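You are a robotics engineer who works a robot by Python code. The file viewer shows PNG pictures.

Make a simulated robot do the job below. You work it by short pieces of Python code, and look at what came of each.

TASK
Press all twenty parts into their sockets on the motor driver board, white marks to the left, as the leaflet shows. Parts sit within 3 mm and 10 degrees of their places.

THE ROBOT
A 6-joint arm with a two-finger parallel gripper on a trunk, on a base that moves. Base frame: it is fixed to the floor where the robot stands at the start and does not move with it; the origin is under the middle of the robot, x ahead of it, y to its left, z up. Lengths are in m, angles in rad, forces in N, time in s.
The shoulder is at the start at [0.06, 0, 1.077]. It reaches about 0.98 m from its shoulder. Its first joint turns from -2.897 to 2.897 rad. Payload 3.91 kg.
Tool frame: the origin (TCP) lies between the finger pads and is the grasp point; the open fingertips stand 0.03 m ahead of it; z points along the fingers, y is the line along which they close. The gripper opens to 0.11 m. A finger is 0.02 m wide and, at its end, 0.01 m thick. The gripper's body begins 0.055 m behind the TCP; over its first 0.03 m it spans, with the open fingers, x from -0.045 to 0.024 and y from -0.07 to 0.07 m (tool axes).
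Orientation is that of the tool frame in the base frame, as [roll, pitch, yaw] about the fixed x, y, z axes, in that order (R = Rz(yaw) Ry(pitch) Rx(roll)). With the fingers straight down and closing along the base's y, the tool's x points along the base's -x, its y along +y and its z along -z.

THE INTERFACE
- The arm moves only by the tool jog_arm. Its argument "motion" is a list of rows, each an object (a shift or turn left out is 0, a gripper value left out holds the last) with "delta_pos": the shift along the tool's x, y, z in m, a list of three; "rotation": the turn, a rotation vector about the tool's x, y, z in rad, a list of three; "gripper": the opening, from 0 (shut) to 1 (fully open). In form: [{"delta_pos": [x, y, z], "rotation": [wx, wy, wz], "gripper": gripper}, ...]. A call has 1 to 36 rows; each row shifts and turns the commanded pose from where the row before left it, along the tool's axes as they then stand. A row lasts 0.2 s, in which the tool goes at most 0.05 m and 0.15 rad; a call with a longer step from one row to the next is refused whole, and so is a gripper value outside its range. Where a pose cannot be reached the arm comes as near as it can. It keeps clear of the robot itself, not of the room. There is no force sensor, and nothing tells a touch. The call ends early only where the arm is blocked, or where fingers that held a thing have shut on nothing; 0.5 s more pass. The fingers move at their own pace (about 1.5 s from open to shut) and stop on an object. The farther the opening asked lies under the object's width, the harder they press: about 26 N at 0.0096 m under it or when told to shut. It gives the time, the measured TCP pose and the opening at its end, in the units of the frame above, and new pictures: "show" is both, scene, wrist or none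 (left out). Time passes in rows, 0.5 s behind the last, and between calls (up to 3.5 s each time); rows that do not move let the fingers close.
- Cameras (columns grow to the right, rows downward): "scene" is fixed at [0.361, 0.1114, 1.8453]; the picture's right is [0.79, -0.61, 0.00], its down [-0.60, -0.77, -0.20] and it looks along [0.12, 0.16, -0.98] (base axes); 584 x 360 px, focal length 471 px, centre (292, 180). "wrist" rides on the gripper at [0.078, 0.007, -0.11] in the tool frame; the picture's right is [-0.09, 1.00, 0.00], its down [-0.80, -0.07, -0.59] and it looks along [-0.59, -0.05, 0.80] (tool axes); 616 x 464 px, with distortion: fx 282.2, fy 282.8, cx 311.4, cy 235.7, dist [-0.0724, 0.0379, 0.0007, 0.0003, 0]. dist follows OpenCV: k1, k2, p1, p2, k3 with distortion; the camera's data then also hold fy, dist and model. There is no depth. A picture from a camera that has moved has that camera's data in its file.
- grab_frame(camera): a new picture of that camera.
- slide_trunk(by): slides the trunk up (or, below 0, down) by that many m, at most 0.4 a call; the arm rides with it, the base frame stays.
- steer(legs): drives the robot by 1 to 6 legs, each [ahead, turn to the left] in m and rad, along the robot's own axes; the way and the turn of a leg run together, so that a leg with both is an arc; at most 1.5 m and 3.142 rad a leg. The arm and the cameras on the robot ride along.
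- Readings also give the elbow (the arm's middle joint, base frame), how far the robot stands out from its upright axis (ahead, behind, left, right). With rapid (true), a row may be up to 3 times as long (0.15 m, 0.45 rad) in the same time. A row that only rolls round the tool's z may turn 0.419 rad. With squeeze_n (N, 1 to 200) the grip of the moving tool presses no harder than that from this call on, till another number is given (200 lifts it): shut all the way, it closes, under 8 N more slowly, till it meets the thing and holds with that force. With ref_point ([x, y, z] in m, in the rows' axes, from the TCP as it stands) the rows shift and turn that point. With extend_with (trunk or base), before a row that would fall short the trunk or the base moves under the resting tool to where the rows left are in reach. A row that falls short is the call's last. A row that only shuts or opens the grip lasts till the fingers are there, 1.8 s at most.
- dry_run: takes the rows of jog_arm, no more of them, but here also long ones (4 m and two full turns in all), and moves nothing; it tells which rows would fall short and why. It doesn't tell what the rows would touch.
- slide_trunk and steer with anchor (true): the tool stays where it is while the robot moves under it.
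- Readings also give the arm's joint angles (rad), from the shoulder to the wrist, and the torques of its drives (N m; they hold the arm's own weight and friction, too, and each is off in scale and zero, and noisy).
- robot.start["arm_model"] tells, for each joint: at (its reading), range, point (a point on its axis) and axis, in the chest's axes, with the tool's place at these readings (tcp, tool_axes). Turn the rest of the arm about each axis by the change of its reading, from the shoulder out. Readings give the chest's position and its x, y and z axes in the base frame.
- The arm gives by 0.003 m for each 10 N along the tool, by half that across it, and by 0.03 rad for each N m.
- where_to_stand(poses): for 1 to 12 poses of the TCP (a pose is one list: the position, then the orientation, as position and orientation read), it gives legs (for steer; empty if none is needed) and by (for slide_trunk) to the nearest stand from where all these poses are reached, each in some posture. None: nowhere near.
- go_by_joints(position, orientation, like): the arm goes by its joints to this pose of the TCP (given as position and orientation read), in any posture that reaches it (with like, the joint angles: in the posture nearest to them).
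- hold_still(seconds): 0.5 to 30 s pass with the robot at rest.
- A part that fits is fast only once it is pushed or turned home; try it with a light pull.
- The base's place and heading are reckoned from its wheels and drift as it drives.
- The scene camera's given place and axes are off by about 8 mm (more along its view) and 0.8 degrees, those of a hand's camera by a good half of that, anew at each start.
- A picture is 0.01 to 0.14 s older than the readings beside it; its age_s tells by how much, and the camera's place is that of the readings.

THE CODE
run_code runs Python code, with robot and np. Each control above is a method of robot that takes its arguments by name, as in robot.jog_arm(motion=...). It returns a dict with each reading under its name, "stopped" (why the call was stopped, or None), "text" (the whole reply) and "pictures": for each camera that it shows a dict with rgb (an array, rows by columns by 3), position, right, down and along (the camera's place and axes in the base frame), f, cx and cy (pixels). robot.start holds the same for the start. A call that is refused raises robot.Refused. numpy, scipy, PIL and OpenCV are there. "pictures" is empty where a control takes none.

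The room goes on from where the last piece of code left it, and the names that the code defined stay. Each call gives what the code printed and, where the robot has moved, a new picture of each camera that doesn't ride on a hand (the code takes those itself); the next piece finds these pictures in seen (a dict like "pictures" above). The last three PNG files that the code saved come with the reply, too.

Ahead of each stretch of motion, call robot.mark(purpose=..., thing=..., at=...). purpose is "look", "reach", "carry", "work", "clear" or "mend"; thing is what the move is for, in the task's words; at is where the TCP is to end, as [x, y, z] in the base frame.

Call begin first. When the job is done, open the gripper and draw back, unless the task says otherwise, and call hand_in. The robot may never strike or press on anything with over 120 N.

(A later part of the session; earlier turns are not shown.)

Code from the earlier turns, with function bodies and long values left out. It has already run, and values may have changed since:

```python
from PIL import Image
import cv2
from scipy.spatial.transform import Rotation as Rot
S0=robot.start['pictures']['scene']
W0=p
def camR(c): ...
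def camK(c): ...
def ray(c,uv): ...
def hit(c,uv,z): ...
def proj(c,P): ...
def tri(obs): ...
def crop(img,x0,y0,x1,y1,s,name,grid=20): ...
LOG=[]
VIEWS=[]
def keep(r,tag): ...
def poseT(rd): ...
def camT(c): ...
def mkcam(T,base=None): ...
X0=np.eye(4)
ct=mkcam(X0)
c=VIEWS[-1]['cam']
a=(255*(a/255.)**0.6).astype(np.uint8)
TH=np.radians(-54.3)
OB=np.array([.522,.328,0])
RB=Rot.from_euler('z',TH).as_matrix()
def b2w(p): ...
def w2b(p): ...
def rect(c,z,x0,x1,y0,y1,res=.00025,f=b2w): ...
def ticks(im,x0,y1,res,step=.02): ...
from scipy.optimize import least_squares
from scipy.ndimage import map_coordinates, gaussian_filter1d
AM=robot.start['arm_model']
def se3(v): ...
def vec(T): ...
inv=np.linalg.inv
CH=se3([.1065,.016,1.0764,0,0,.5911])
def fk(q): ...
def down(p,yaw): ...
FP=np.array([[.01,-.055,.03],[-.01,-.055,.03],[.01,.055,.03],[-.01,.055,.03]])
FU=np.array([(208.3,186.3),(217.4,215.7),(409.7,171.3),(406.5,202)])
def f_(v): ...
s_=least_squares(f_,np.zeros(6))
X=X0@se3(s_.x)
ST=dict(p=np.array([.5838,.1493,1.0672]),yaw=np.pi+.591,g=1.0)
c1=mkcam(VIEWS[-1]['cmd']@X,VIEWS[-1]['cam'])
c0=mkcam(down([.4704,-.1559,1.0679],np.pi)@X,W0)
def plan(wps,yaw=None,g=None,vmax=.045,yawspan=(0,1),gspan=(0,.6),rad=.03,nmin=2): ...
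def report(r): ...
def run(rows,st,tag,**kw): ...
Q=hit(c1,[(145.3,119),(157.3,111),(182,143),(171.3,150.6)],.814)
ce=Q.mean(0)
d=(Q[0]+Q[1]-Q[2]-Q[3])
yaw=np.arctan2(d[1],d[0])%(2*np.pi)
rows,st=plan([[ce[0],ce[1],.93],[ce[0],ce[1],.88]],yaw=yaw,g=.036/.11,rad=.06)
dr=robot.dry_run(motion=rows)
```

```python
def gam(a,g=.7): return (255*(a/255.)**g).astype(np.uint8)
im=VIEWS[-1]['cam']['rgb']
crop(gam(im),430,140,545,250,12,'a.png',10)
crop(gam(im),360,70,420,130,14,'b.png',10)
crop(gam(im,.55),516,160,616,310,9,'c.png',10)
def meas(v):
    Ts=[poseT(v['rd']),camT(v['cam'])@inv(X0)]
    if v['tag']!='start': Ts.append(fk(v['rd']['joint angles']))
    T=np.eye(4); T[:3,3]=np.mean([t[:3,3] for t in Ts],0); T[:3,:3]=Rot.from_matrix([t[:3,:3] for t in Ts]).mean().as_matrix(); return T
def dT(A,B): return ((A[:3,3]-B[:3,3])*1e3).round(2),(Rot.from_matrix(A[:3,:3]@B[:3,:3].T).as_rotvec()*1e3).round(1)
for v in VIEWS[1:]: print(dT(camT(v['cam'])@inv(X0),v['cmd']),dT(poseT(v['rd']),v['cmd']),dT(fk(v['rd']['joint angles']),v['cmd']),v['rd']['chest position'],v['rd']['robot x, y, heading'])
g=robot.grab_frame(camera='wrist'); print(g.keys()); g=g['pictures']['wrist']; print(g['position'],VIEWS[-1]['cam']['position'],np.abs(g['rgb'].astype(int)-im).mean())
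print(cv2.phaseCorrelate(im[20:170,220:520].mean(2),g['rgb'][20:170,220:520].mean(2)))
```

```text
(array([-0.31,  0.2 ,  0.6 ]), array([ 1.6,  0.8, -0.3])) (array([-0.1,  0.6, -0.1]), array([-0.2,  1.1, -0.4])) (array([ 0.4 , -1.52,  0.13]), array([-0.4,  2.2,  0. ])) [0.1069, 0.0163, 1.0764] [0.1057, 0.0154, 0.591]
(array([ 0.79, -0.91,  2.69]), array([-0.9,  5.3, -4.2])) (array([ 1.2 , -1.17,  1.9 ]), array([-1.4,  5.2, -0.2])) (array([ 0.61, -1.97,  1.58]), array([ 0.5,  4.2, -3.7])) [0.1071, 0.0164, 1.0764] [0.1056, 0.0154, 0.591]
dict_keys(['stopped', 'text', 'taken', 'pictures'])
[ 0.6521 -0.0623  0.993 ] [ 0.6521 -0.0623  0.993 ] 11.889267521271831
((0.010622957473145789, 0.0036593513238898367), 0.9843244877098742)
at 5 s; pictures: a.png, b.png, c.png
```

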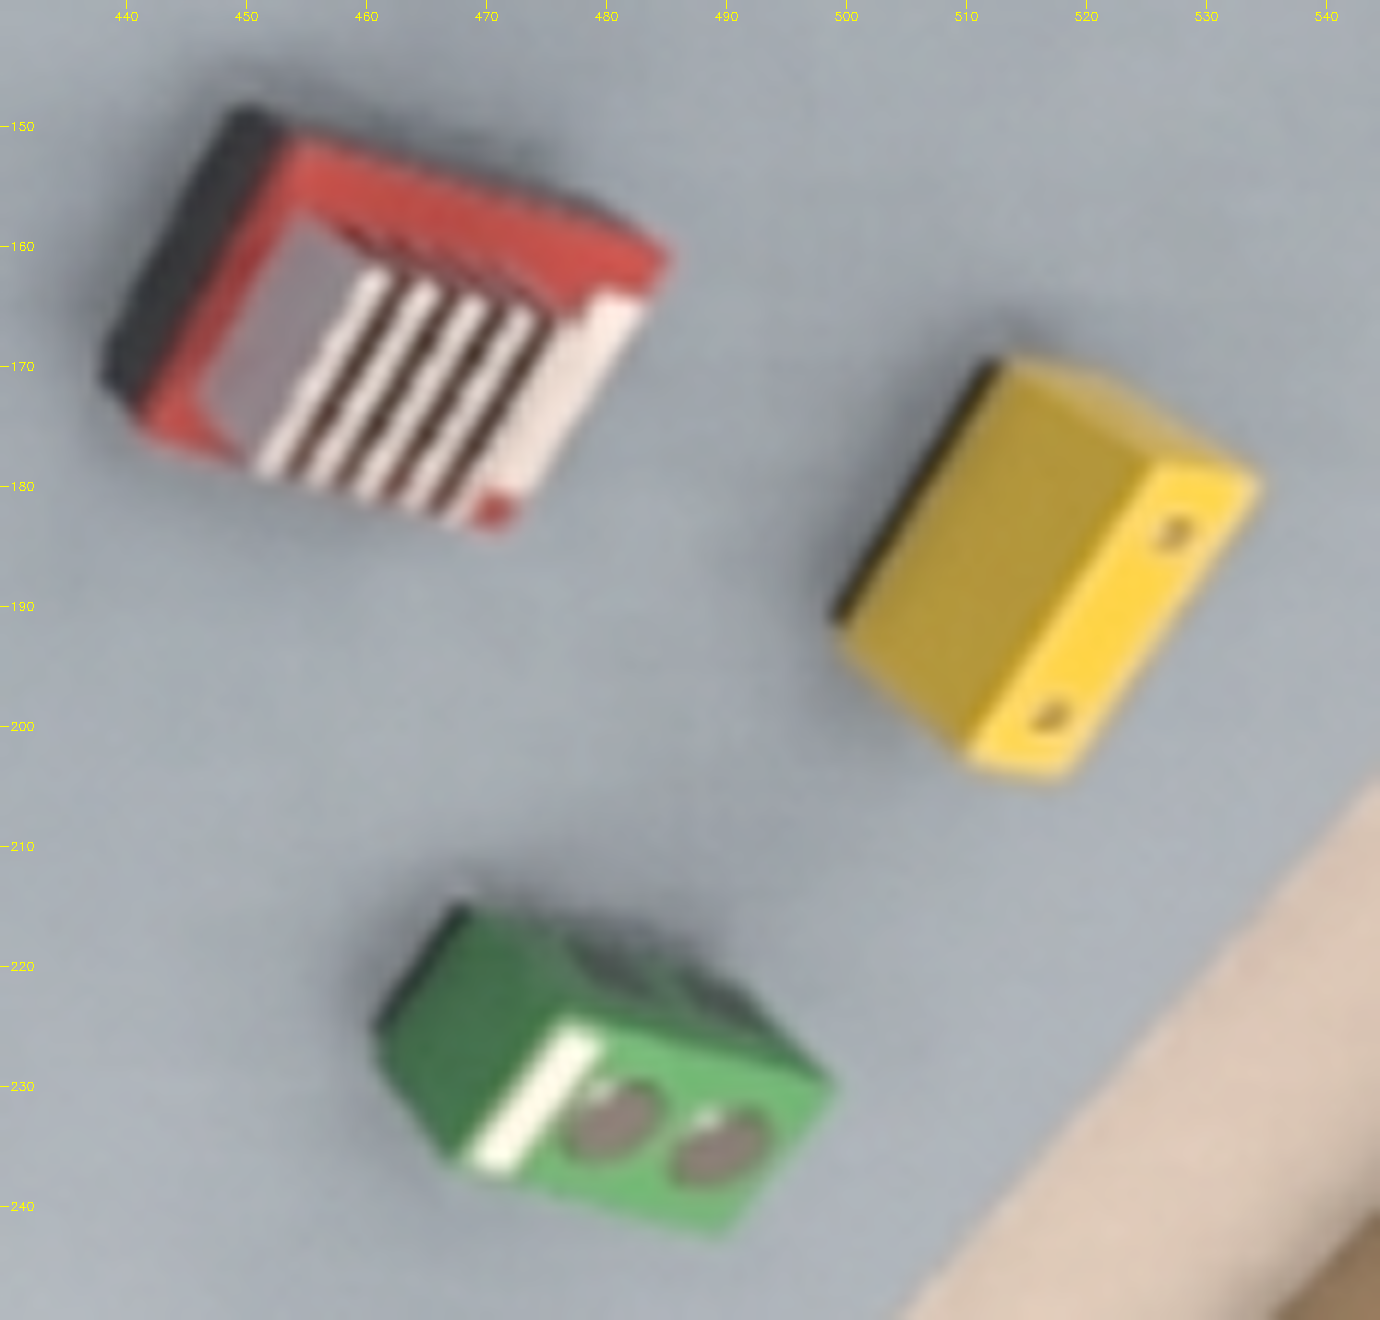

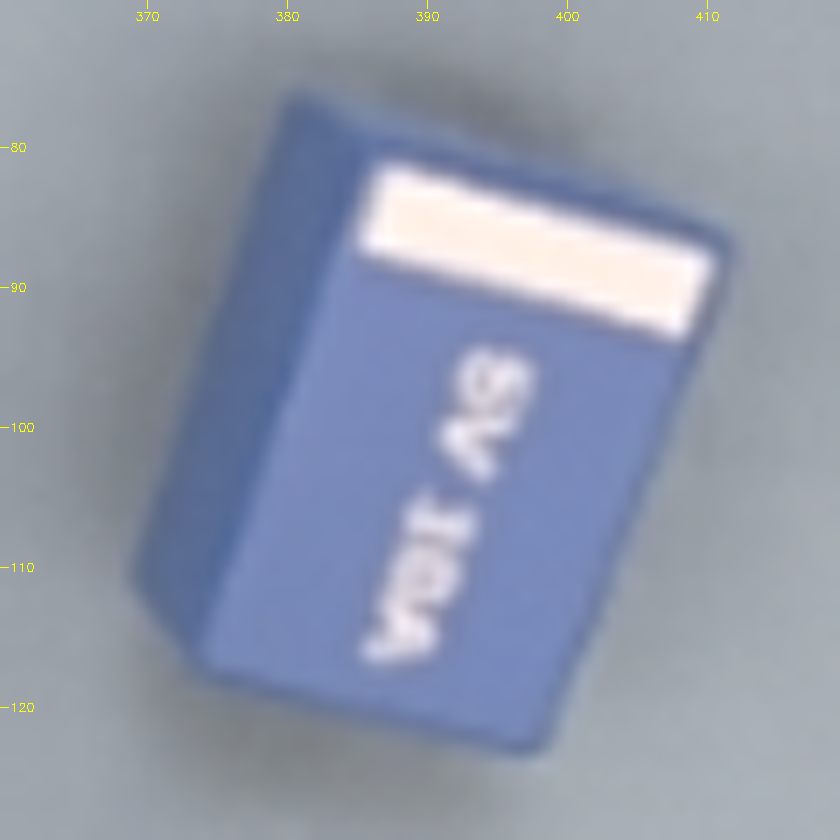

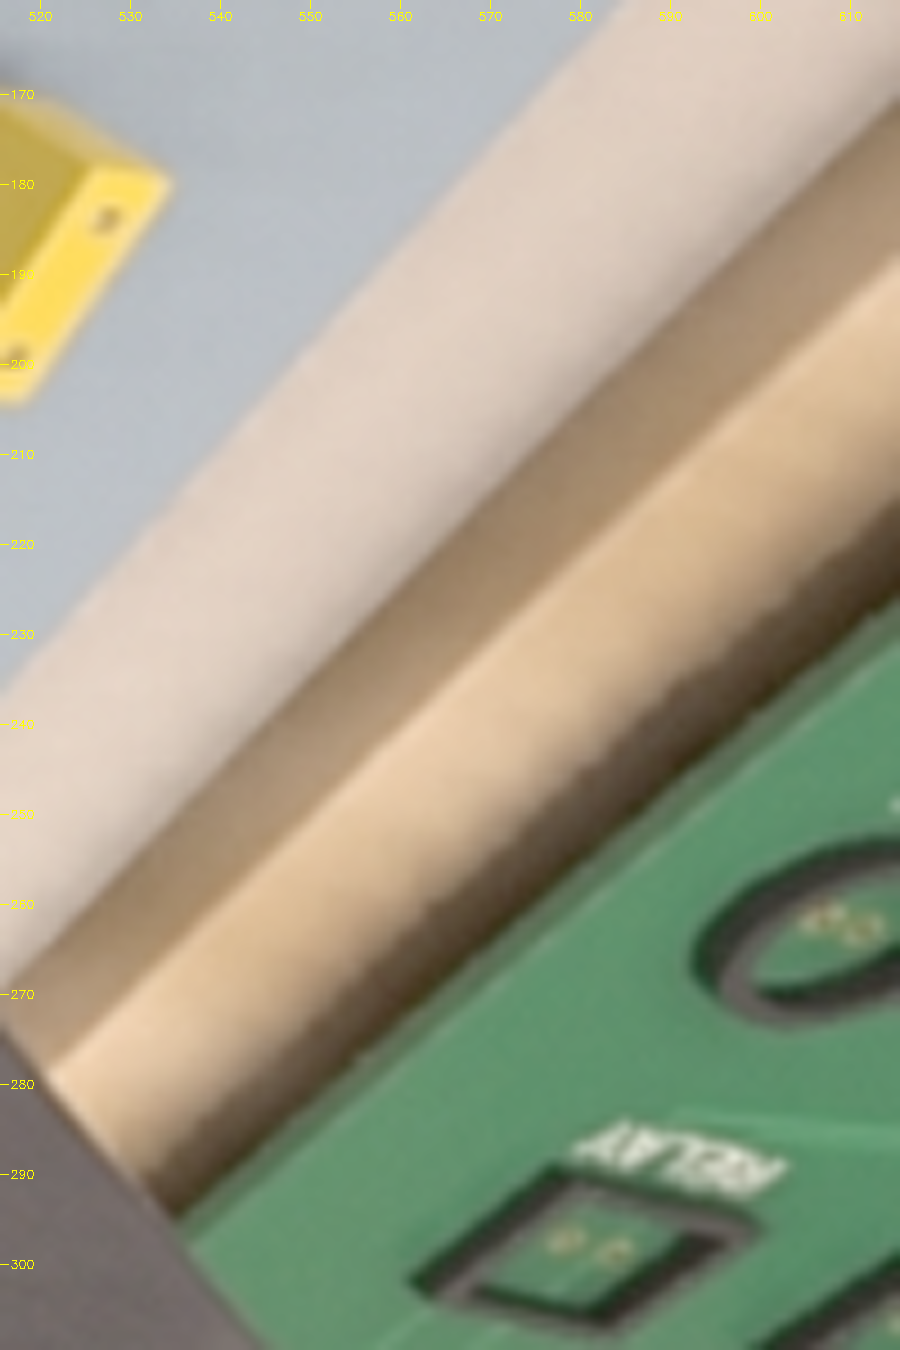

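```python
PAR={};PRI={};OBS={}
def setp(k,v,s): PAR[k]=np.array(v,float); PRI[k]=(np.array(v,float),np.ones(len(v))*np.array(s,float))
def addview(i,sp=.0006,sr=.0015):
    v=VIEWS[i]; v['T0']=meas(v); v['f']=v['cam']['rgb'].astype(np.float32); setp('v%d'%i,np.zeros(6),[sp]*3+[sr]*3)
def toolT(i): return VIEWS[i]['T0']@se3(PAR['v%d'%i])
def HX(): return X0@se3(PAR['X'])
def vcam(i): return mkcam(toolT(i)@HX(),VIEWS[i]['cam'])
def tcam(i): return mkcam(HX(),VIEWS[i]['cam'])
def gmask(i,extra=None):
    m=np.ones((464,616),np.uint8); m[:3]=0; m[:,:3]=0; m[:,-3:]=0
    cv2.fillPoly(m,[np.array([(0,400),(62,330),(100,270),(520,252),(562,312),(616,380),(616,464),(0,464)])],0)
    o=VIEWS[i]['rd']['opening']/2; c=tcam(i)
    for s in(-1,1):
        for z0,z1,t0,t1 in((.031,.012,.011,.013),(.014,-.06,.018,.024)):
            P=[[x,s*(o+y),z] for x in(-.0115,.0115) for z,t in((z0,t0),(z1,t1)) for y in(-.001,t)]
            cv2.fillConvexPoly(m,cv2.convexHull(proj(c,P).round().astype(np.int32)),0)
    for P in (extra or []):
        q=(np.array(P)-vcam(i)['position'])@vcam(i)['along']
        if q.min()>.03:
            uv=proj(vcam(i),P)
            if np.abs(uv).max()<3000: cv2.fillConvexPoly(m,cv2.convexHull(uv.round().astype(np.int32)),0)
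    return cv2.erode(m,np.ones((5,5),np.uint8))
def samp(im,uv):
    sh=uv.shape[:-1]; u=uv.reshape(-1,2)
    return np.stack([map_coordinates(im[...,k],[u[:,1],u[:,0]],order=1,mode='nearest') for k in range(im.shape[2])],-1).reshape(*sh,-1)
def edges(name,i,fn,deps,R=3,sig=.5,mask=None,thr=4,tool=False,pol=None,near=None):
    """fn() -> points, tangents (3D). finds the picture's edges beside them"""
    c=tcam(i) if tool else vcam(i); P,Tn=fn(); uv=proj(c,P); t=proj(c,P+Tn*1e-4)-uv; t/=np.linalg.norm(t,axis=1,keepdims=True)+1e-12; n=np.c_[t[:,1],-t[:,0]]
    ok=(uv[:,0]>3)&(uv[:,0]<612)&(uv[:,1]>3)&(uv[:,1]<460)&((P-c['position'])@c['along']>.03)
    m=gmask(i) if mask is None else mask
    ok[ok]&=m[uv[ok,1].round().astype(int),uv[ok,0].round().astype(int)]>0
    idx=np.where(ok)[0]; OBS.pop((name,i),None)
    if len(idx)==0: return 0
    s=np.arange(-R-1.5,R+1.51,.1); uv,t,n=uv[idx],t[idx],n[idx]
    pr=np.mean([samp(VIEWS[i]['f'],uv[:,None]+s[None,:,None]*n[:,None]+k*t[:,None]) for k in(-1,-.5,0,.5,1)],0)
    g=gaussian_filter1d(pr,5,axis=1,order=1)*10
    g=np.linalg.norm(g,axis=2) if pol is None else g@(np.array(pol)/np.linalg.norm(pol))
    pk=np.zeros_like(g,bool); pk[:,1:-1]=(g[:,1:-1]>=g[:,2:])&(g[:,1:-1]>g[:,:-2]); pk&=(np.abs(s)<=R)[None]&(g>thr)
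    sc=np.where(pk,np.sqrt(np.abs(g))*np.exp(-.5*(s/(near or R))**2)[None],0); j=sc.argmax(1); good=sc.max(1)>0
    if good.sum()==0: return 0
    OBS[(name,i)]=dict(i=i,fn=fn,idx=idx[good],uv=(uv+s[j][:,None]*n)[good],n=n[good],sig=sig,tool=tool,deps=list(deps)+['X']+([] if tool else['v%d'%i]))
    return int(good.sum())
def points(name,i,fn,uv,deps,sig=.5,tool=False):
    uv=np.array(uv,float); N=len(uv)
    OBS[(name,i)]=dict(i=i,fn=lambda:(np.array(fn()),None),idx=np.r_[0:N,0:N],uv=np.r_[uv,uv],n=np.r_[[[1,0]]*N,[[0,1]]*N],sig=sig,tool=tool,deps=list(deps)+['X']+([] if tool else['v%d'%i]))
def res(o):
    c=tcam(o['i']) if o['tool'] else vcam(o['i'])
    return ((proj(c,o['fn']()[0][o['idx']])-o['uv'])*o['n']).sum(1)/o['sig']
def solve(free=None,keys=None,it=6,cs=1.5):
    obs=[o for k,o in OBS.items() if keys is None or k in keys]
    if free is None: free=sorted({d for o in obs for d in o['deps']})
    obs=[o for o in obs if set(o['deps'])&set(free)]
    off=dict(zip(free,np.r_[0,np.cumsum([len(PAR[k]) for k in free])])); N=sum(len(PAR[k]) for k in free)
    for q in range(it):
        H=np.zeros((N,N));b=np.zeros(N); cc=cs*(6 if q==0 else 2.5 if q==1 else 1)
        for k in free:
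            ix=off[k]+np.arange(len(PAR[k])); H[ix,ix]+=1/PRI[k][1]**2; b[ix]+=(PAR[k]-PRI[k][0])/PRI[k][1]**2
        for o in obs:
            r0=res(o); w=1/(1+(r0/cc)**2); J=[];ix=[]
            for k in o['deps']:
                if k in off:
                    for j in range(len(PAR[k])):
                        PAR[k][j]+=1e-6; J.append((res(o)-r0)/1e-6); PAR[k][j]-=1e-6; ix.append(off[k]+j)
            J=np.array(J); H[np.ix_(ix,ix)]+=(J*w)@J.T; b[ix]+=(J*w)@r0
        d=np.linalg.solve(H,-b)
        for k in free: PAR[k]+=d[off[k]:off[k]+len(PAR[k])]
    sd=np.sqrt(np.diag(inv(H))); return {k:sd[off[k]:off[k]+len(PAR[k])] for k in free}
def segs(pairs,n=8,m=.12):
    t=np.linspace(m,1-m,n)[None,:,None]; A=np.array([p[0] for p in pairs],float)[:,None]; B=np.array([p[1] for p in pairs],float)[:,None]
    D=(B-A)/np.linalg.norm(B-A,axis=2,keepdims=True)
    return (A+t*(B-A)).reshape(-1,3),np.repeat(D,n,1).reshape(-1,3)
def rectP(x,y,a,L,W,z):
    q=np.array([[1,-1],[1,1],[-1,1],[-1,-1]])*[L/2,W/2]; c,s=np.cos(a),np.sin(a)
    return np.c_[x+q[:,0]*c-q[:,1]*s,y+q[:,0]*s+q[:,1]*c,np.full(4,z)]
def loop(Q): return [(Q[k],Q[(k+1)%len(Q)]) for k in range(len(Q))]
def show(i,box,s,name,lines=(),tlines=(),obs=True,g=.75):
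    x0,y0,x1,y1=box; im=cv2.resize(gam(VIEWS[i]['cam']['rgb'][y0:y1,x0:x1],g),None,fx=s,fy=s,interpolation=cv2.INTER_CUBIC)
    tp=lambda uv:(((np.clip(uv,-2e3,2e3)-[x0,y0]+.5)*s-.5)*16).round().astype(np.int32)
    for c,LL,col in((vcam(i),lines,(255,255,0)),(tcam(i),tlines,(0,255,255))):
        for a,b in LL:
            if min((a-c['position'])@c['along'],(b-c['position'])@c['along'])>.03: cv2.polylines(im,[tp(proj(c,np.linspace(a,b,10)))],False,col,1,cv2.LINE_AA,4)
    if obs:
        for k,o in OBS.items():
            if o['i']==i:
                for u,r_ in zip(tp(o['uv']),res(o)): cv2.circle(im,(int(u[0]),int(u[1])),24,(0,255,0) if abs(r_)<1.5 else(255,0,0),-1,cv2.LINE_AA,4)
    if name: Image.fromarray(im).save(name)
    return im
setp('X',np.zeros(6),[.003]*3+[.006]*3); PAR['X'][:]=s_.x
addview(0,.002,.004); addview(1); addview(2)
setp('z0',[.799],.02)
typ=lambda k:k.split('_')[0].rstrip('12')
for t_,d_ in dict(ctrl=(.045,.020,.013),rel=(.022,.017,.018),term=(.021,.013,.015),drv=(.023,.018,.012),fuse=(.021,.007,.017),disp=(.039,.018,.013)).items(): setp(t_,d_,.004)
def top(k,f=1): d=PAR[typ(k)]; return rectP(*PAR['p'+k],d[0],d[1],PAR['z0'][0]+f*d[2])
def bottom(k): return top(k,0)
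man={2:{'ctrl':[(290,135.7),(321.4,132.7),(326.3,197.6),(298.2,200.4)],'rel_R3':[(385.3,79.5),(412.4,86.2),(398.5,124),(373.4,118)],'term_R1':[(466.7,236.4),(476,223.7),(499.6,229.6),(489.8,242.8)],'fuse2':[(525.8,177.6),(534.8,179.4),(518.2,204.6),(509.7,203)],'drv2':[(486,160.6),(472,184),(442,176),(454.6,151.5)]},
1:{'ctrl':[(145.3,119),(157.3,111),(182,143),(171.3,150.6)],'rel_R3':[(159.7,73.2),(173.2,70.3),(180.7,90.5),(167.6,93)],'term_R1':[(268.2,133.5),(266.6,123),(284.2,120.2),(285.3,131.2)],'fuse2':[(266.3,84),(272.6,82),(277.2,101),(271.2,102.8)],'drv2':[(242,85.2),(246,102),(226,105.7),(222.2,89.2)]}}
for k,uv in man[2].items():
    Q=hit(vcam(2),uv,.799+PAR[typ(k)][2]); d=Q[0]+Q[1]-Q[2]-Q[3]; setp('p'+k,[*Q.mean(0)[:2],np.arctan2(d[1],d[0])],[.02,.02,.3])
    for i in(1,2): points('c'+k,i,lambda k=k:top(k)[[1,0,3,2]],man[i][k],['p'+k,typ(k),'z0'],.5)
points('brel',2,lambda:bottom('rel_R3')[[1,2]],[(380.4,75.5),(368.6,111)],['prel_R3','rel','z0'])
points('bterm',2,lambda:bottom('term_R1')[[1,0]],[(460,225.2),(467.8,214.3)],['pterm_R1','term','z0'])
points('bfuse',2,lambda:bottom('fuse2')[[1,2]],[(512,168.8),(498.5,190.8)],['pfuse2','fuse','z0'])
points('bdrv',2,lambda:bottom('drv2')[[2,3]],[(449,147.7),(437.5,171)],['pdrv2','drv','z0'])
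points('bctrl',2,lambda:bottom('ctrl')[[1,0]],[(290.7,132),(320.7,129.1)],['pctrl','ctrl','z0'])
Q=np.array([[0.514,0.1011],[0.6634,-0.1094],[0.7243,0.2516]]); setp('matR',[*((Q[1]+Q[2])/2),np.arctan2(*(Q[1]-Q[0])[::-1]),.2583,.2583],.02)
matR=lambda:segs(loop(rectP(*PAR['matR'],PAR['z0'][0])),30,.02)
setp('fing',[.01,0,.03],[.0004,.0005,.0005])
def fpts(o): w,dy,z=PAR['fing']; return np.array([[w,-o/2-dy,z],[-w,-o/2-dy,z],[w,o/2+dy,z],[-w,o/2+dy,z]])
points('fing',1,lambda:fpts(.11),FU,['fing'],.5,True)
points('fing',2,lambda:fpts(.0358)[[0,2]],[(273.9,180.7),(341.7,175.4)],['fing'],.5,True)
solve()
for R in(4,2):
    for i in range(3): edges('matR',i,matR,['matR','z0'],R,.7)
    sd=solve()
for k in sd: print(k,PAR[k],sd[k])
for k,o in OBS.items(): print(k,len(o['idx']),np.sqrt(np.mean(res(o)**2)).round(2)*o['sig'])
print(HX())
def wire(k): a,b=top(k),bottom(k); return loop(a)+loop(b)+list(zip(a,b))
_=show(2,(240,50,560,260),6,'a.png',sum([wire(k) for k in man[2]],[]))
```

```text
X [ 0.0008  0.0025  0.0007 -0.0037  0.0019 -0.004 ] [0.0004 0.0005 0.001  0.0026 0.0022 0.002 ]
ctrl [0.0461 0.0201 0.0129] [0.0004 0.0003 0.0006]
drv [0.0238 0.0181 0.0124] [0.0004 0.0003 0.0005]
fing [0.0097 0.0005 0.03  ] [0.0001 0.0003 0.0005]
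fuse [0.0201 0.0069 0.0186] [0.0003 0.0003 0.0004]
matR [ 0.694   0.0701 -0.951   0.2601  0.2597] [0.0008 0.0007 0.0025 0.0008 0.0009]
pctrl [ 0.7008 -0.0014 -2.1473] [0.0007 0.0006 0.0063]
pdrv2 [0.6173 0.0638 2.2383] [0.0006 0.0006 0.0113]
pfuse2 [ 0.5915  0.102  -2.4045] [0.0006 0.0007 0.0163]
prel_R3 [ 0.6365 -0.0056 -2.4443] [0.0006 0.0006 0.0098]
pterm_R1 [ 0.6255  0.1234 -0.9339] [0.0007 0.0007 0.014 ]
rel [0.021  0.0157 0.0195] [0.0002 0.0003 0.0006]
term [0.0217 0.013  0.0165] [0.0004 0.0003 0.0004]
v0 [-0.0006  0.0014  0.      0.0018  0.0019 -0.0011] [0.0012 0.0012 0.0011 0.0027 0.0031 0.002 ]
v1 [-0.0003 -0.0001 -0.0003  0.0017 -0.0006  0.0001] [0.0005 0.0006 0.0006 0.0014 0.0014 0.0012]
v2 [ 0.0003  0.0002  0.0003 -0.0016  0.0001 -0.0003] [0.0005 0.0006 0.0006 0.0014 0.0014 0.0012]
z0 [0.8015] [0.0013]
('cctrl', 1) 8 0.28
('cctrl', 2) 8 0.24
('crel_R3', 1) 8 0.5
('crel_R3', 2) 8 0.175
('cterm_R1', 1) 8 0.415
('cterm_R1', 2) 8 0.24
('cfuse2', 1) 8 0.435
('cfuse2', 2) 8 0.195
('cdrv2', 1) 8 0.65
('cdrv2', 2) 8 0.315
('brel', 2) 4 1.045
('bterm', 2) 4 1.57
('bfuse', 2) 4 1.805
('bdrv', 2) 4 1.87
('bctrl', 2) 4 1.385
('fing', 1) 8 0.305
('fing', 2) 4 0.24
('matR', 0) 65 0.119
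('matR', 1) 104 0.196
('matR', 2) 52 0.27999999999999997
[[-0.0815 -0.7991 -0.5956  0.0755]
 [ 0.9967 -0.065  -0.0491  0.0076]
 [ 0.0005 -0.5976  0.8018 -0.1109]
 [ 0.      0.      0.      1.    ]]
at 5 s; pictures: a.png
```

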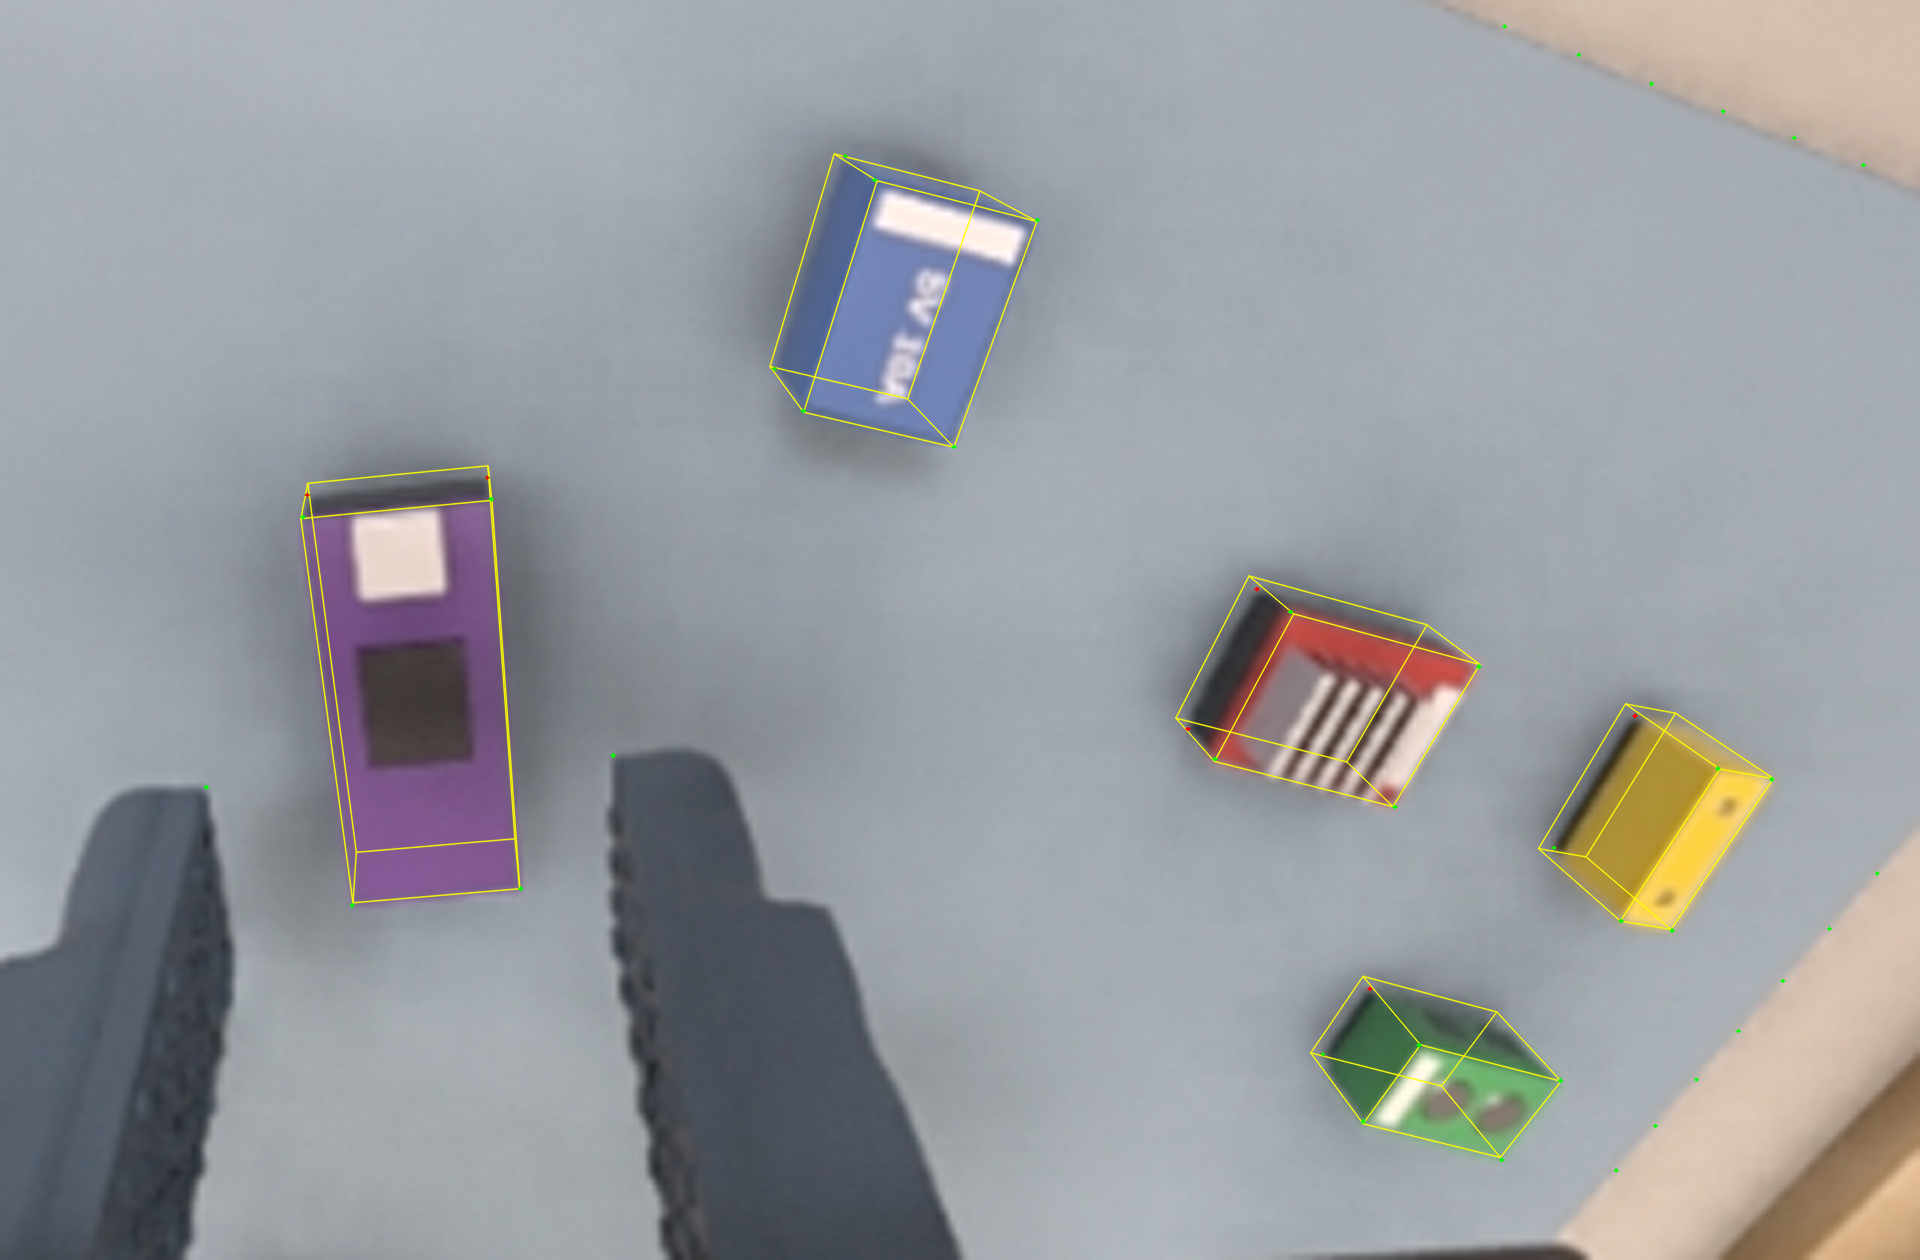

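```python
setp('pin',[.003],.004)
def bottom(k): d=PAR[typ(k)]; return rectP(*PAR['p'+k],d[0],d[1],PAR['z0'][0]+PAR['pin'][0])
for n_ in('brel','bterm','bfuse','bdrv','bctrl'): OBS[(n_,2)]['deps'].append('pin')
sd=solve()
for k in sd: print(k,PAR[k],sd[k])
print({k:round(float(np.sqrt(np.mean(res(o)**2))*o['sig']),2) for k,o in OBS.items()})
# board model, first guess from the top-down picture of view 1
def old2w(u,v,z):
    return hit(vcam(1),proj(VIEWS[1]['cam'],b2w([-.15+u*.0002,.11-v*.0002,.795])),z)[0]
ZB=.8235
Q=np.array([old2w(u,v,ZB) for u,v in[(68,159),(1413,172),(1404,1083),(58,1074)]]); d=Q[1]+Q[2]-Q[0]-Q[3]
setp('B',[*Q.mean(0)[:2],np.arctan2(d[1],d[0]),ZB],[.02,.02,.1,.02]); setp('Bd',[np.linalg.norm(d)/2,np.linalg.norm(Q[0]-Q[3])],.02)
def BT(): x,y,a,z=PAR['B']; c,s=np.cos(a),np.sin(a); return np.array([[c,-s,0,x],[s,c,0,y],[0,0,1,z],[0,0,0,1]])
def ap(T,P): return np.array(P,float)@T[:3,:3].T+T[:3,3]
b2w2=lambda P:ap(BT(),P)
sp={'term_1':(265,295),'term_2':(502,297),'term_3':(739,299),'term_4':(976,302),'term_5':(1213,304),'rel_1':(262,510),'rel_2':(499,512),'rel_3':(737,514),'rel_4':(974,516),'rel_5':(1211,519),'ctrl':(313,735),'drv_1':(660,739),'drv_2':(896,741),'cap_1':(1102,743),'cap_2':(1290,745),'fuse_1':(235,950),'fuse_2':(463,951),'buz':(688,953),'led':(905,955),'disp':(1174,959)}
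for k,(u,v) in sp.items(): setp('s'+k,ap(inv(BT()),old2w(u,v,ZB))[:2],.002); print(k,PAR['s'+k]*1e3)
print(PAR['B'],PAR['Bd'])
crop(gam(VIEWS[1]['cam']['rgb'],.6),140,100,200,160,16,'a.png',10)
crop(gam(VIEWS[0]['cam']['rgb'],.6),390,165,540,262,11,'b.png',10)
```

```text
X [ 0.001   0.0026  0.0008 -0.0032  0.0012 -0.0044] [0.0004 0.0005 0.001  0.0025 0.0022 0.002 ]
ctrl [0.0461 0.02   0.0138] [0.0004 0.0003 0.0006]
drv [0.0241 0.0179 0.0135] [0.0003 0.0003 0.0005]
fing [0.0097 0.0005 0.03  ] [0.0001 0.0003 0.0005]
fuse [0.02   0.0072 0.0196] [0.0003 0.0003 0.0004]
matR [ 0.6942  0.0701 -0.9514  0.2608  0.2602] [0.0008 0.0007 0.0025 0.0008 0.0009]
pctrl [ 0.7008 -0.0014 -2.1477] [0.0007 0.0006 0.0062]
pdrv2 [0.6174 0.0635 2.2385] [0.0006 0.0006 0.0096]
pfuse2 [ 0.5918  0.1018 -2.3973] [0.0006 0.0007 0.0156]
pin [0.0045] [0.0004]
prel_R3 [ 0.6365 -0.0058 -2.4545] [0.0006 0.0006 0.0094]
pterm_R1 [ 0.6256  0.1229 -0.9397] [0.0006 0.0007 0.0142]
rel [0.0209 0.0158 0.0208] [0.0002 0.0003 0.0006]
term [0.022  0.0127 0.0177] [0.0004 0.0003 0.0005]
v0 [-0.0002  0.0011 -0.0001  0.0015  0.002  -0.0011] [0.0012 0.0012 0.0011 0.0027 0.0031 0.002 ]
v1 [-0.0003 -0.0001 -0.0002  0.0007 -0.0006 -0.0001] [0.0005 0.0006 0.0006 0.0014 0.0014 0.0012]
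v2 [ 0.0003  0.0002  0.0003 -0.0005  0.0002 -0.0002] [0.0005 0.0006 0.0006 0.0014 0.0014 0.0012]
z0 [0.8005] [0.0013]
{('cctrl', 1): 0.31, ('cctrl', 2): 0.25, ('crel_R3', 1): 0.33, ('crel_R3', 2): 0.24, ('cterm_R1', 1): 0.31, ('cterm_R1', 2): 0.22, ('cfuse2', 1): 0.42, ('cfuse2', 2): 0.16, ('cdrv2', 1): 0.5, ('cdrv2', 2): 0.22, ('brel', 2): 0.37, ('bterm', 2): 0.93, ('bfuse', 2): 1.23, ('bdrv', 2): 0.38, ('bctrl', 2): 0.3, ('fing', 1): 0.31, ('fing', 2): 0.25, ('matR', 0): 0.11, ('matR', 1): 0.15, ('matR', 2): 0.23}
term_1 [-87.7418  59.875 ]
term_2 [-43.9091  59.8886]
term_3 [-0.0396 59.9022]
term_4 [43.8683 59.7301]
term_5 [87.8115 59.7436]
rel_1 [-87.9454  19.9971]
rel_2 [-44.1245  19.9939]
rel_3 [-0.0818 19.9923]
rel_4 [43.8129 19.9891]
rel_5 [87.7459 19.8003]
ctrl [-78.1549 -21.6329]
drv_1 [-13.9869 -21.8618]
drv_2 [ 29.6987 -21.884 ]
cap_1 [ 67.8612 -21.9506]
cap_2 [102.7137 -22.0439]
fuse_1 [-92.2147 -61.5765]
fuse_2 [-50.0864 -61.4412]
buz [ -8.4775 -61.4954]
led [ 31.6835 -61.5609]
disp [ 81.5134 -61.9243]
[ 0.5121  0.3078 -0.9504  0.8235] [0.2491 0.1696]
at 5 s; pictures: a.png, b.png
```

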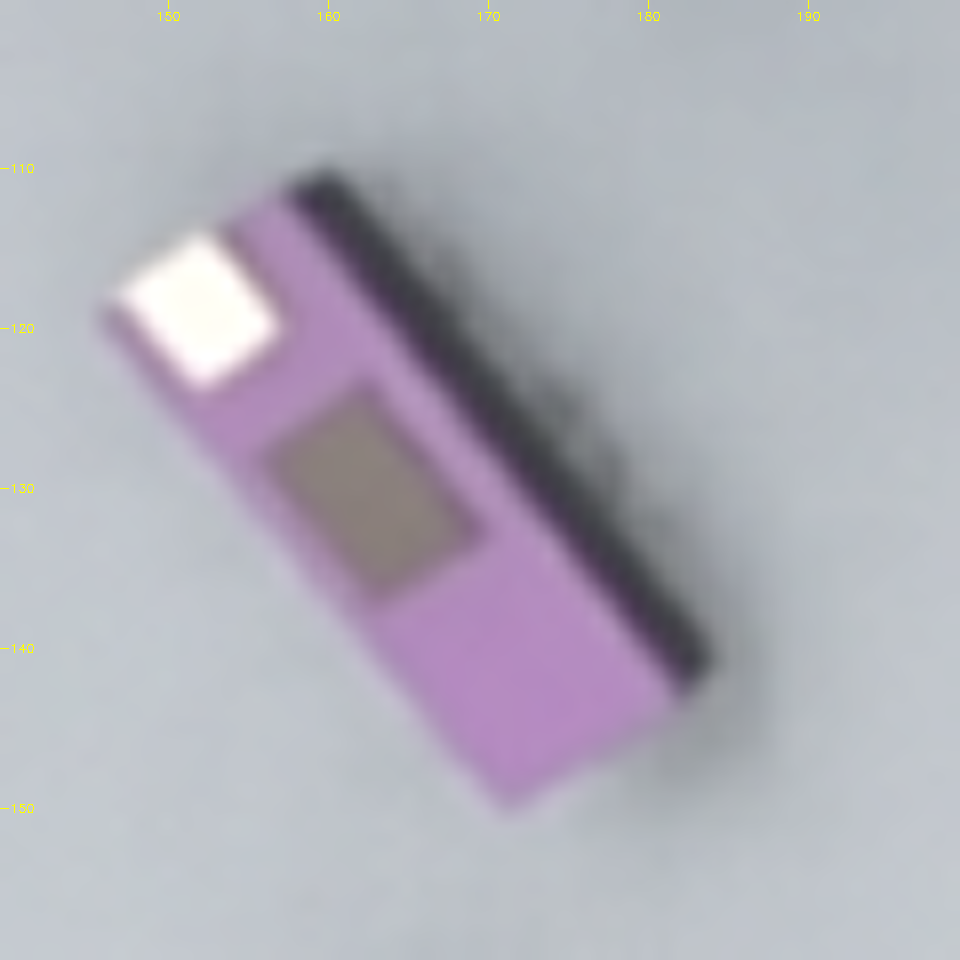

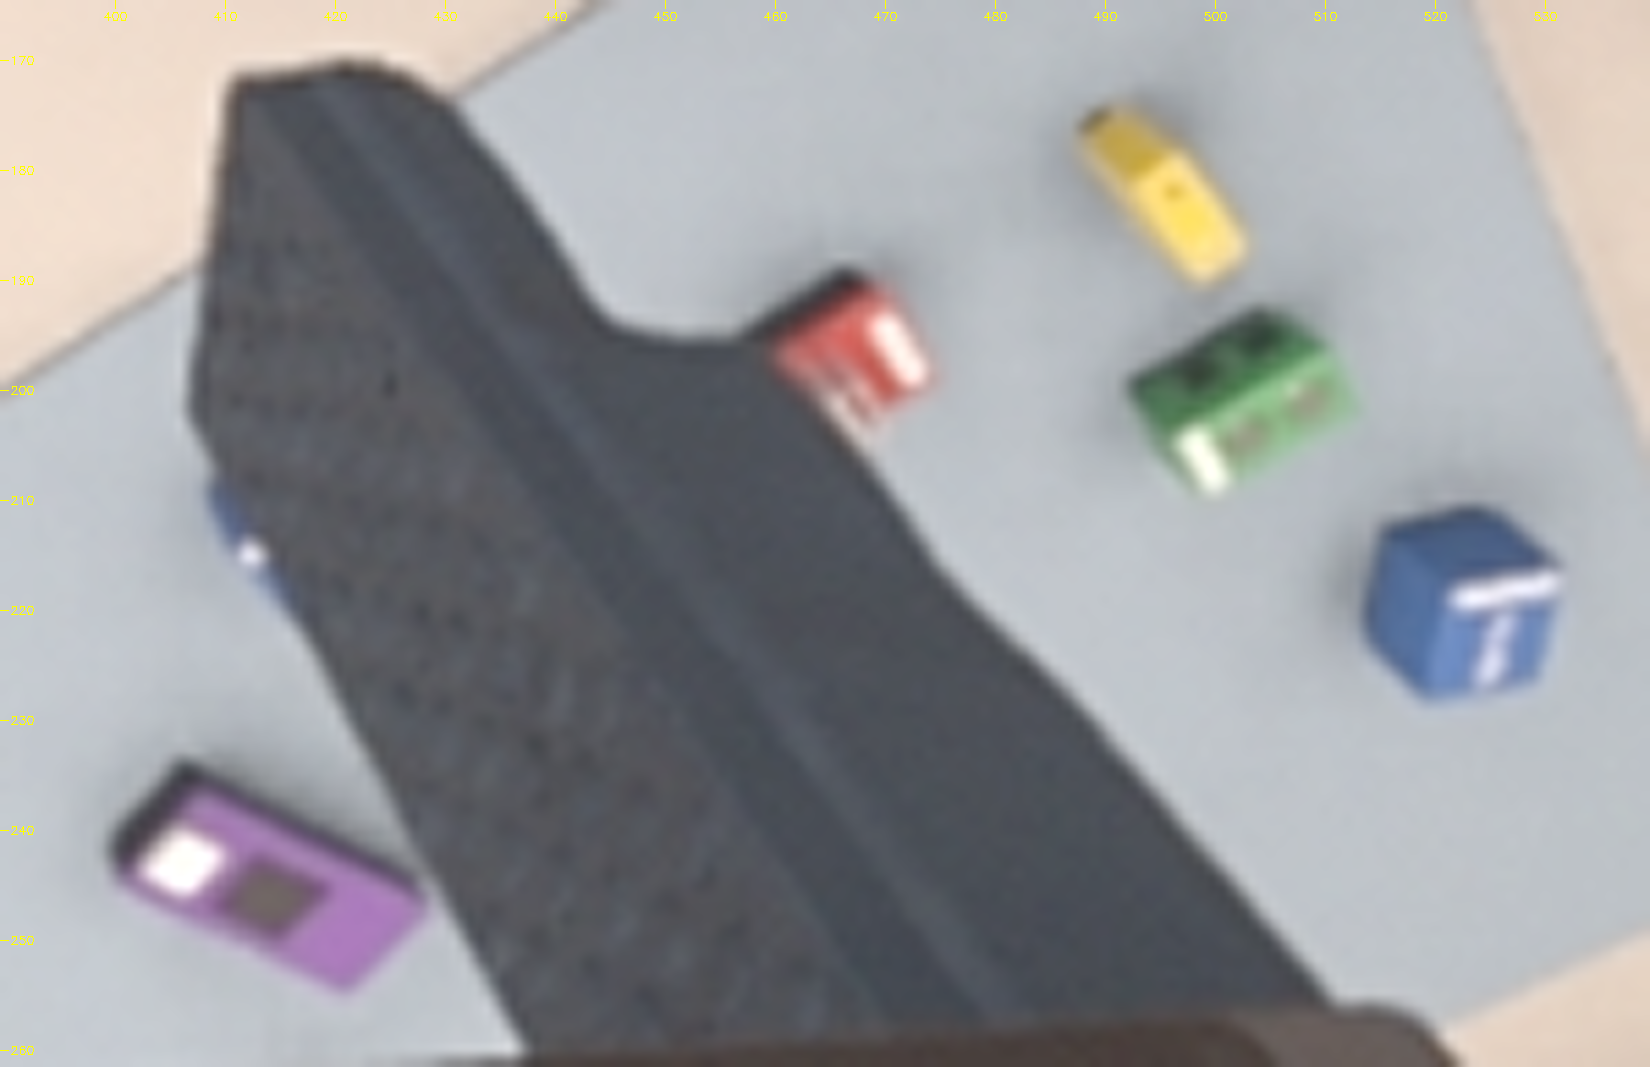

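```python
OBS.pop(('bterm',2)); OBS.pop(('bfuse',2))
ROUND=('cap','buz','led')
for t_,d_ in dict(ctrl=(.045,.019),rel=(.020,.015),term=(.021,.012),drv=(.023,.017),fuse=(.019,.006),disp=(.039,.018),cap=(.016,),buz=(.022,),led=(.013,)).items(): setp('S'+t_,d_,.003)
setp('rim',[.002,.004],[.001,.002]); setp('mk',[.0025,.003,.011],.002)
def sockfn(k,i,outer):
    t=typ(k); cp=ap(inv(BT()),vcam(i)['position']); d=cp[:2]-PAR['s'+k]; w=PAR['rim'][0]*outer
    if t in ROUND:
        a=np.linspace(0,2*np.pi,24,endpoint=False); nn=np.c_[np.cos(a),np.sin(a)]; face=nn@d>PAR['S'+t][0]/2+w; hi=(face!=bool(outer))*1.
        return lambda:(b2w2(np.c_[PAR['s'+k]+nn*(PAR['S'+t][0]/2+PAR['rim'][0]*outer),hi*PAR['rim'][1]]),np.c_[-nn[:,1],nn[:,0],0*a]@BT()[:3,:3].T)
    nn=np.array([[1,0],[0,1],[-1,0],[0,-1]]); face=nn@d>np.tile(PAR['S'+t],2)/2+w; hi=np.repeat((face!=bool(outer))*1.,6)
    def fn():
        P,T=segs(loop(rectP(*PAR['s'+k],0,*(PAR['S'+t]+2*PAR['rim'][0]*outer),0)),6,.15 if outer else .25); P[:,2]=hi*PAR['rim'][1]
        return b2w2(P),T@BT()[:3,:3].T
    return fn
def markR(k): return rectP(PAR['s'+k][0]-PAR['S'+typ(k)][0]/2-.002-PAR['mk'][0],PAR['s'+k][1],0,PAR['mk'][1],PAR['mk'][2],0)
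def swire(k):
    t=typ(k); out=[]
    for w in(0,PAR['rim'][0]):
        for z in(PAR['rim'][1],):
            if t in ROUND: a=np.linspace(0,2*np.pi,24,endpoint=False); Q=np.c_[PAR['s'+k]+np.c_[np.cos(a),np.sin(a)]*(PAR['S'+t][0]/2+w),0*a+z]
            else: Q=rectP(*PAR['s'+k],0,*(PAR['S'+t]+2*w),z)
            out+=loop(b2w2(Q))
    return out
def bfn(i):
    cp=ap(inv(BT()),vcam(i)['position']); nn=np.array([[1,0],[0,1],[-1,0],[0,-1]]); far=nn@cp[:2]<np.tile(PAR['Bd'],2)/2
    return lambda:segs([e for e,f in zip(loop(b2w2(rectP(0,0,0,*PAR['Bd'],0))),far) if f],24,.03)
DONE={}
def boardobs(i,R=2,mask=None,sig=.5):
    m=gmask(i) if mask is None else mask; n=edges('Bedge',i,bfn(i),['B','Bd'],R,sig,m,pol=(1,0,0))
    for k in sp:
        if DONE.get(k,1e9)<=i: continue
        for outer in(0,1): n+=edges('s%s%d'%(k,outer),i,sockfn(k,i,outer),['B','s'+k,'S'+typ(k),'rim'],R,sig,m,thr=2.5,pol=np.array([-.3,1,0])*(1 if outer else -1))
    return n
for R in(3,2,1.5):
    for i in range(3): boardobs(i,R)
    sd=solve(it=4)
for k in sd:
    if k[0] in 'SBXrzv' or k in('pin','ctrl'): print(k,PAR[k],sd[k])
_=show(1,(340,15,600,200),7,'a.png',sum([swire(k) for k in sp],[]))
_=show(2,(546,240,616,330),12,'b.png',sum([swire(k) for k in sp],[]))
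```

```text
B [ 0.5116  0.3058 -0.9512  0.8259] [0.001  0.0011 0.0038 0.0013]
Bd [0.2525 0.1612] [0.0014 0.0013]
Sbuz [0.0272] [0.0002]
Scap [0.0223] [0.0002]
Sctrl [0.0507 0.0247] [0.0005 0.0003]
Sdisp [0.044  0.0247] [0.0003 0.0003]
Sdrv [0.0288 0.0226] [0.0002 0.0002]
Sfuse [0.0243 0.0118] [0.0002 0.0002]
Sled [0.018] [0.0002]
Srel [0.025  0.0206] [0.0002 0.0002]
Sterm [0.0257 0.0176] [0.0002 0.0002]
X [ 0.0012  0.0032  0.001   0.001   0.0001 -0.005 ] [0.0004 0.0005 0.001  0.0022 0.0022 0.0019]
ctrl [0.0461 0.0199 0.0141] [0.0004 0.0003 0.0006]
pin [0.0056] [0.0006]
rel [0.0208 0.0159 0.0213] [0.0002 0.0003 0.0006]
rim [-0.0039  0.0016] [0.0001 0.0003]
v0 [-0.0008 -0.0007 -0.0009 -0.0026  0.0015 -0.0022] [0.0012 0.001  0.001  0.0022 0.003  0.0017]
v1 [-0.0006 -0.      0.0001  0.0014 -0.001  -0.0013] [0.0005 0.0005 0.0005 0.0013 0.0013 0.0011]
v2 [ 0.0005  0.0004 -0.0001 -0.0006  0.001   0.0011] [0.0005 0.0005 0.0005 0.0014 0.0014 0.0011]
z0 [0.8005] [0.0013]
at 5 s; pictures: a.png, b.png
```

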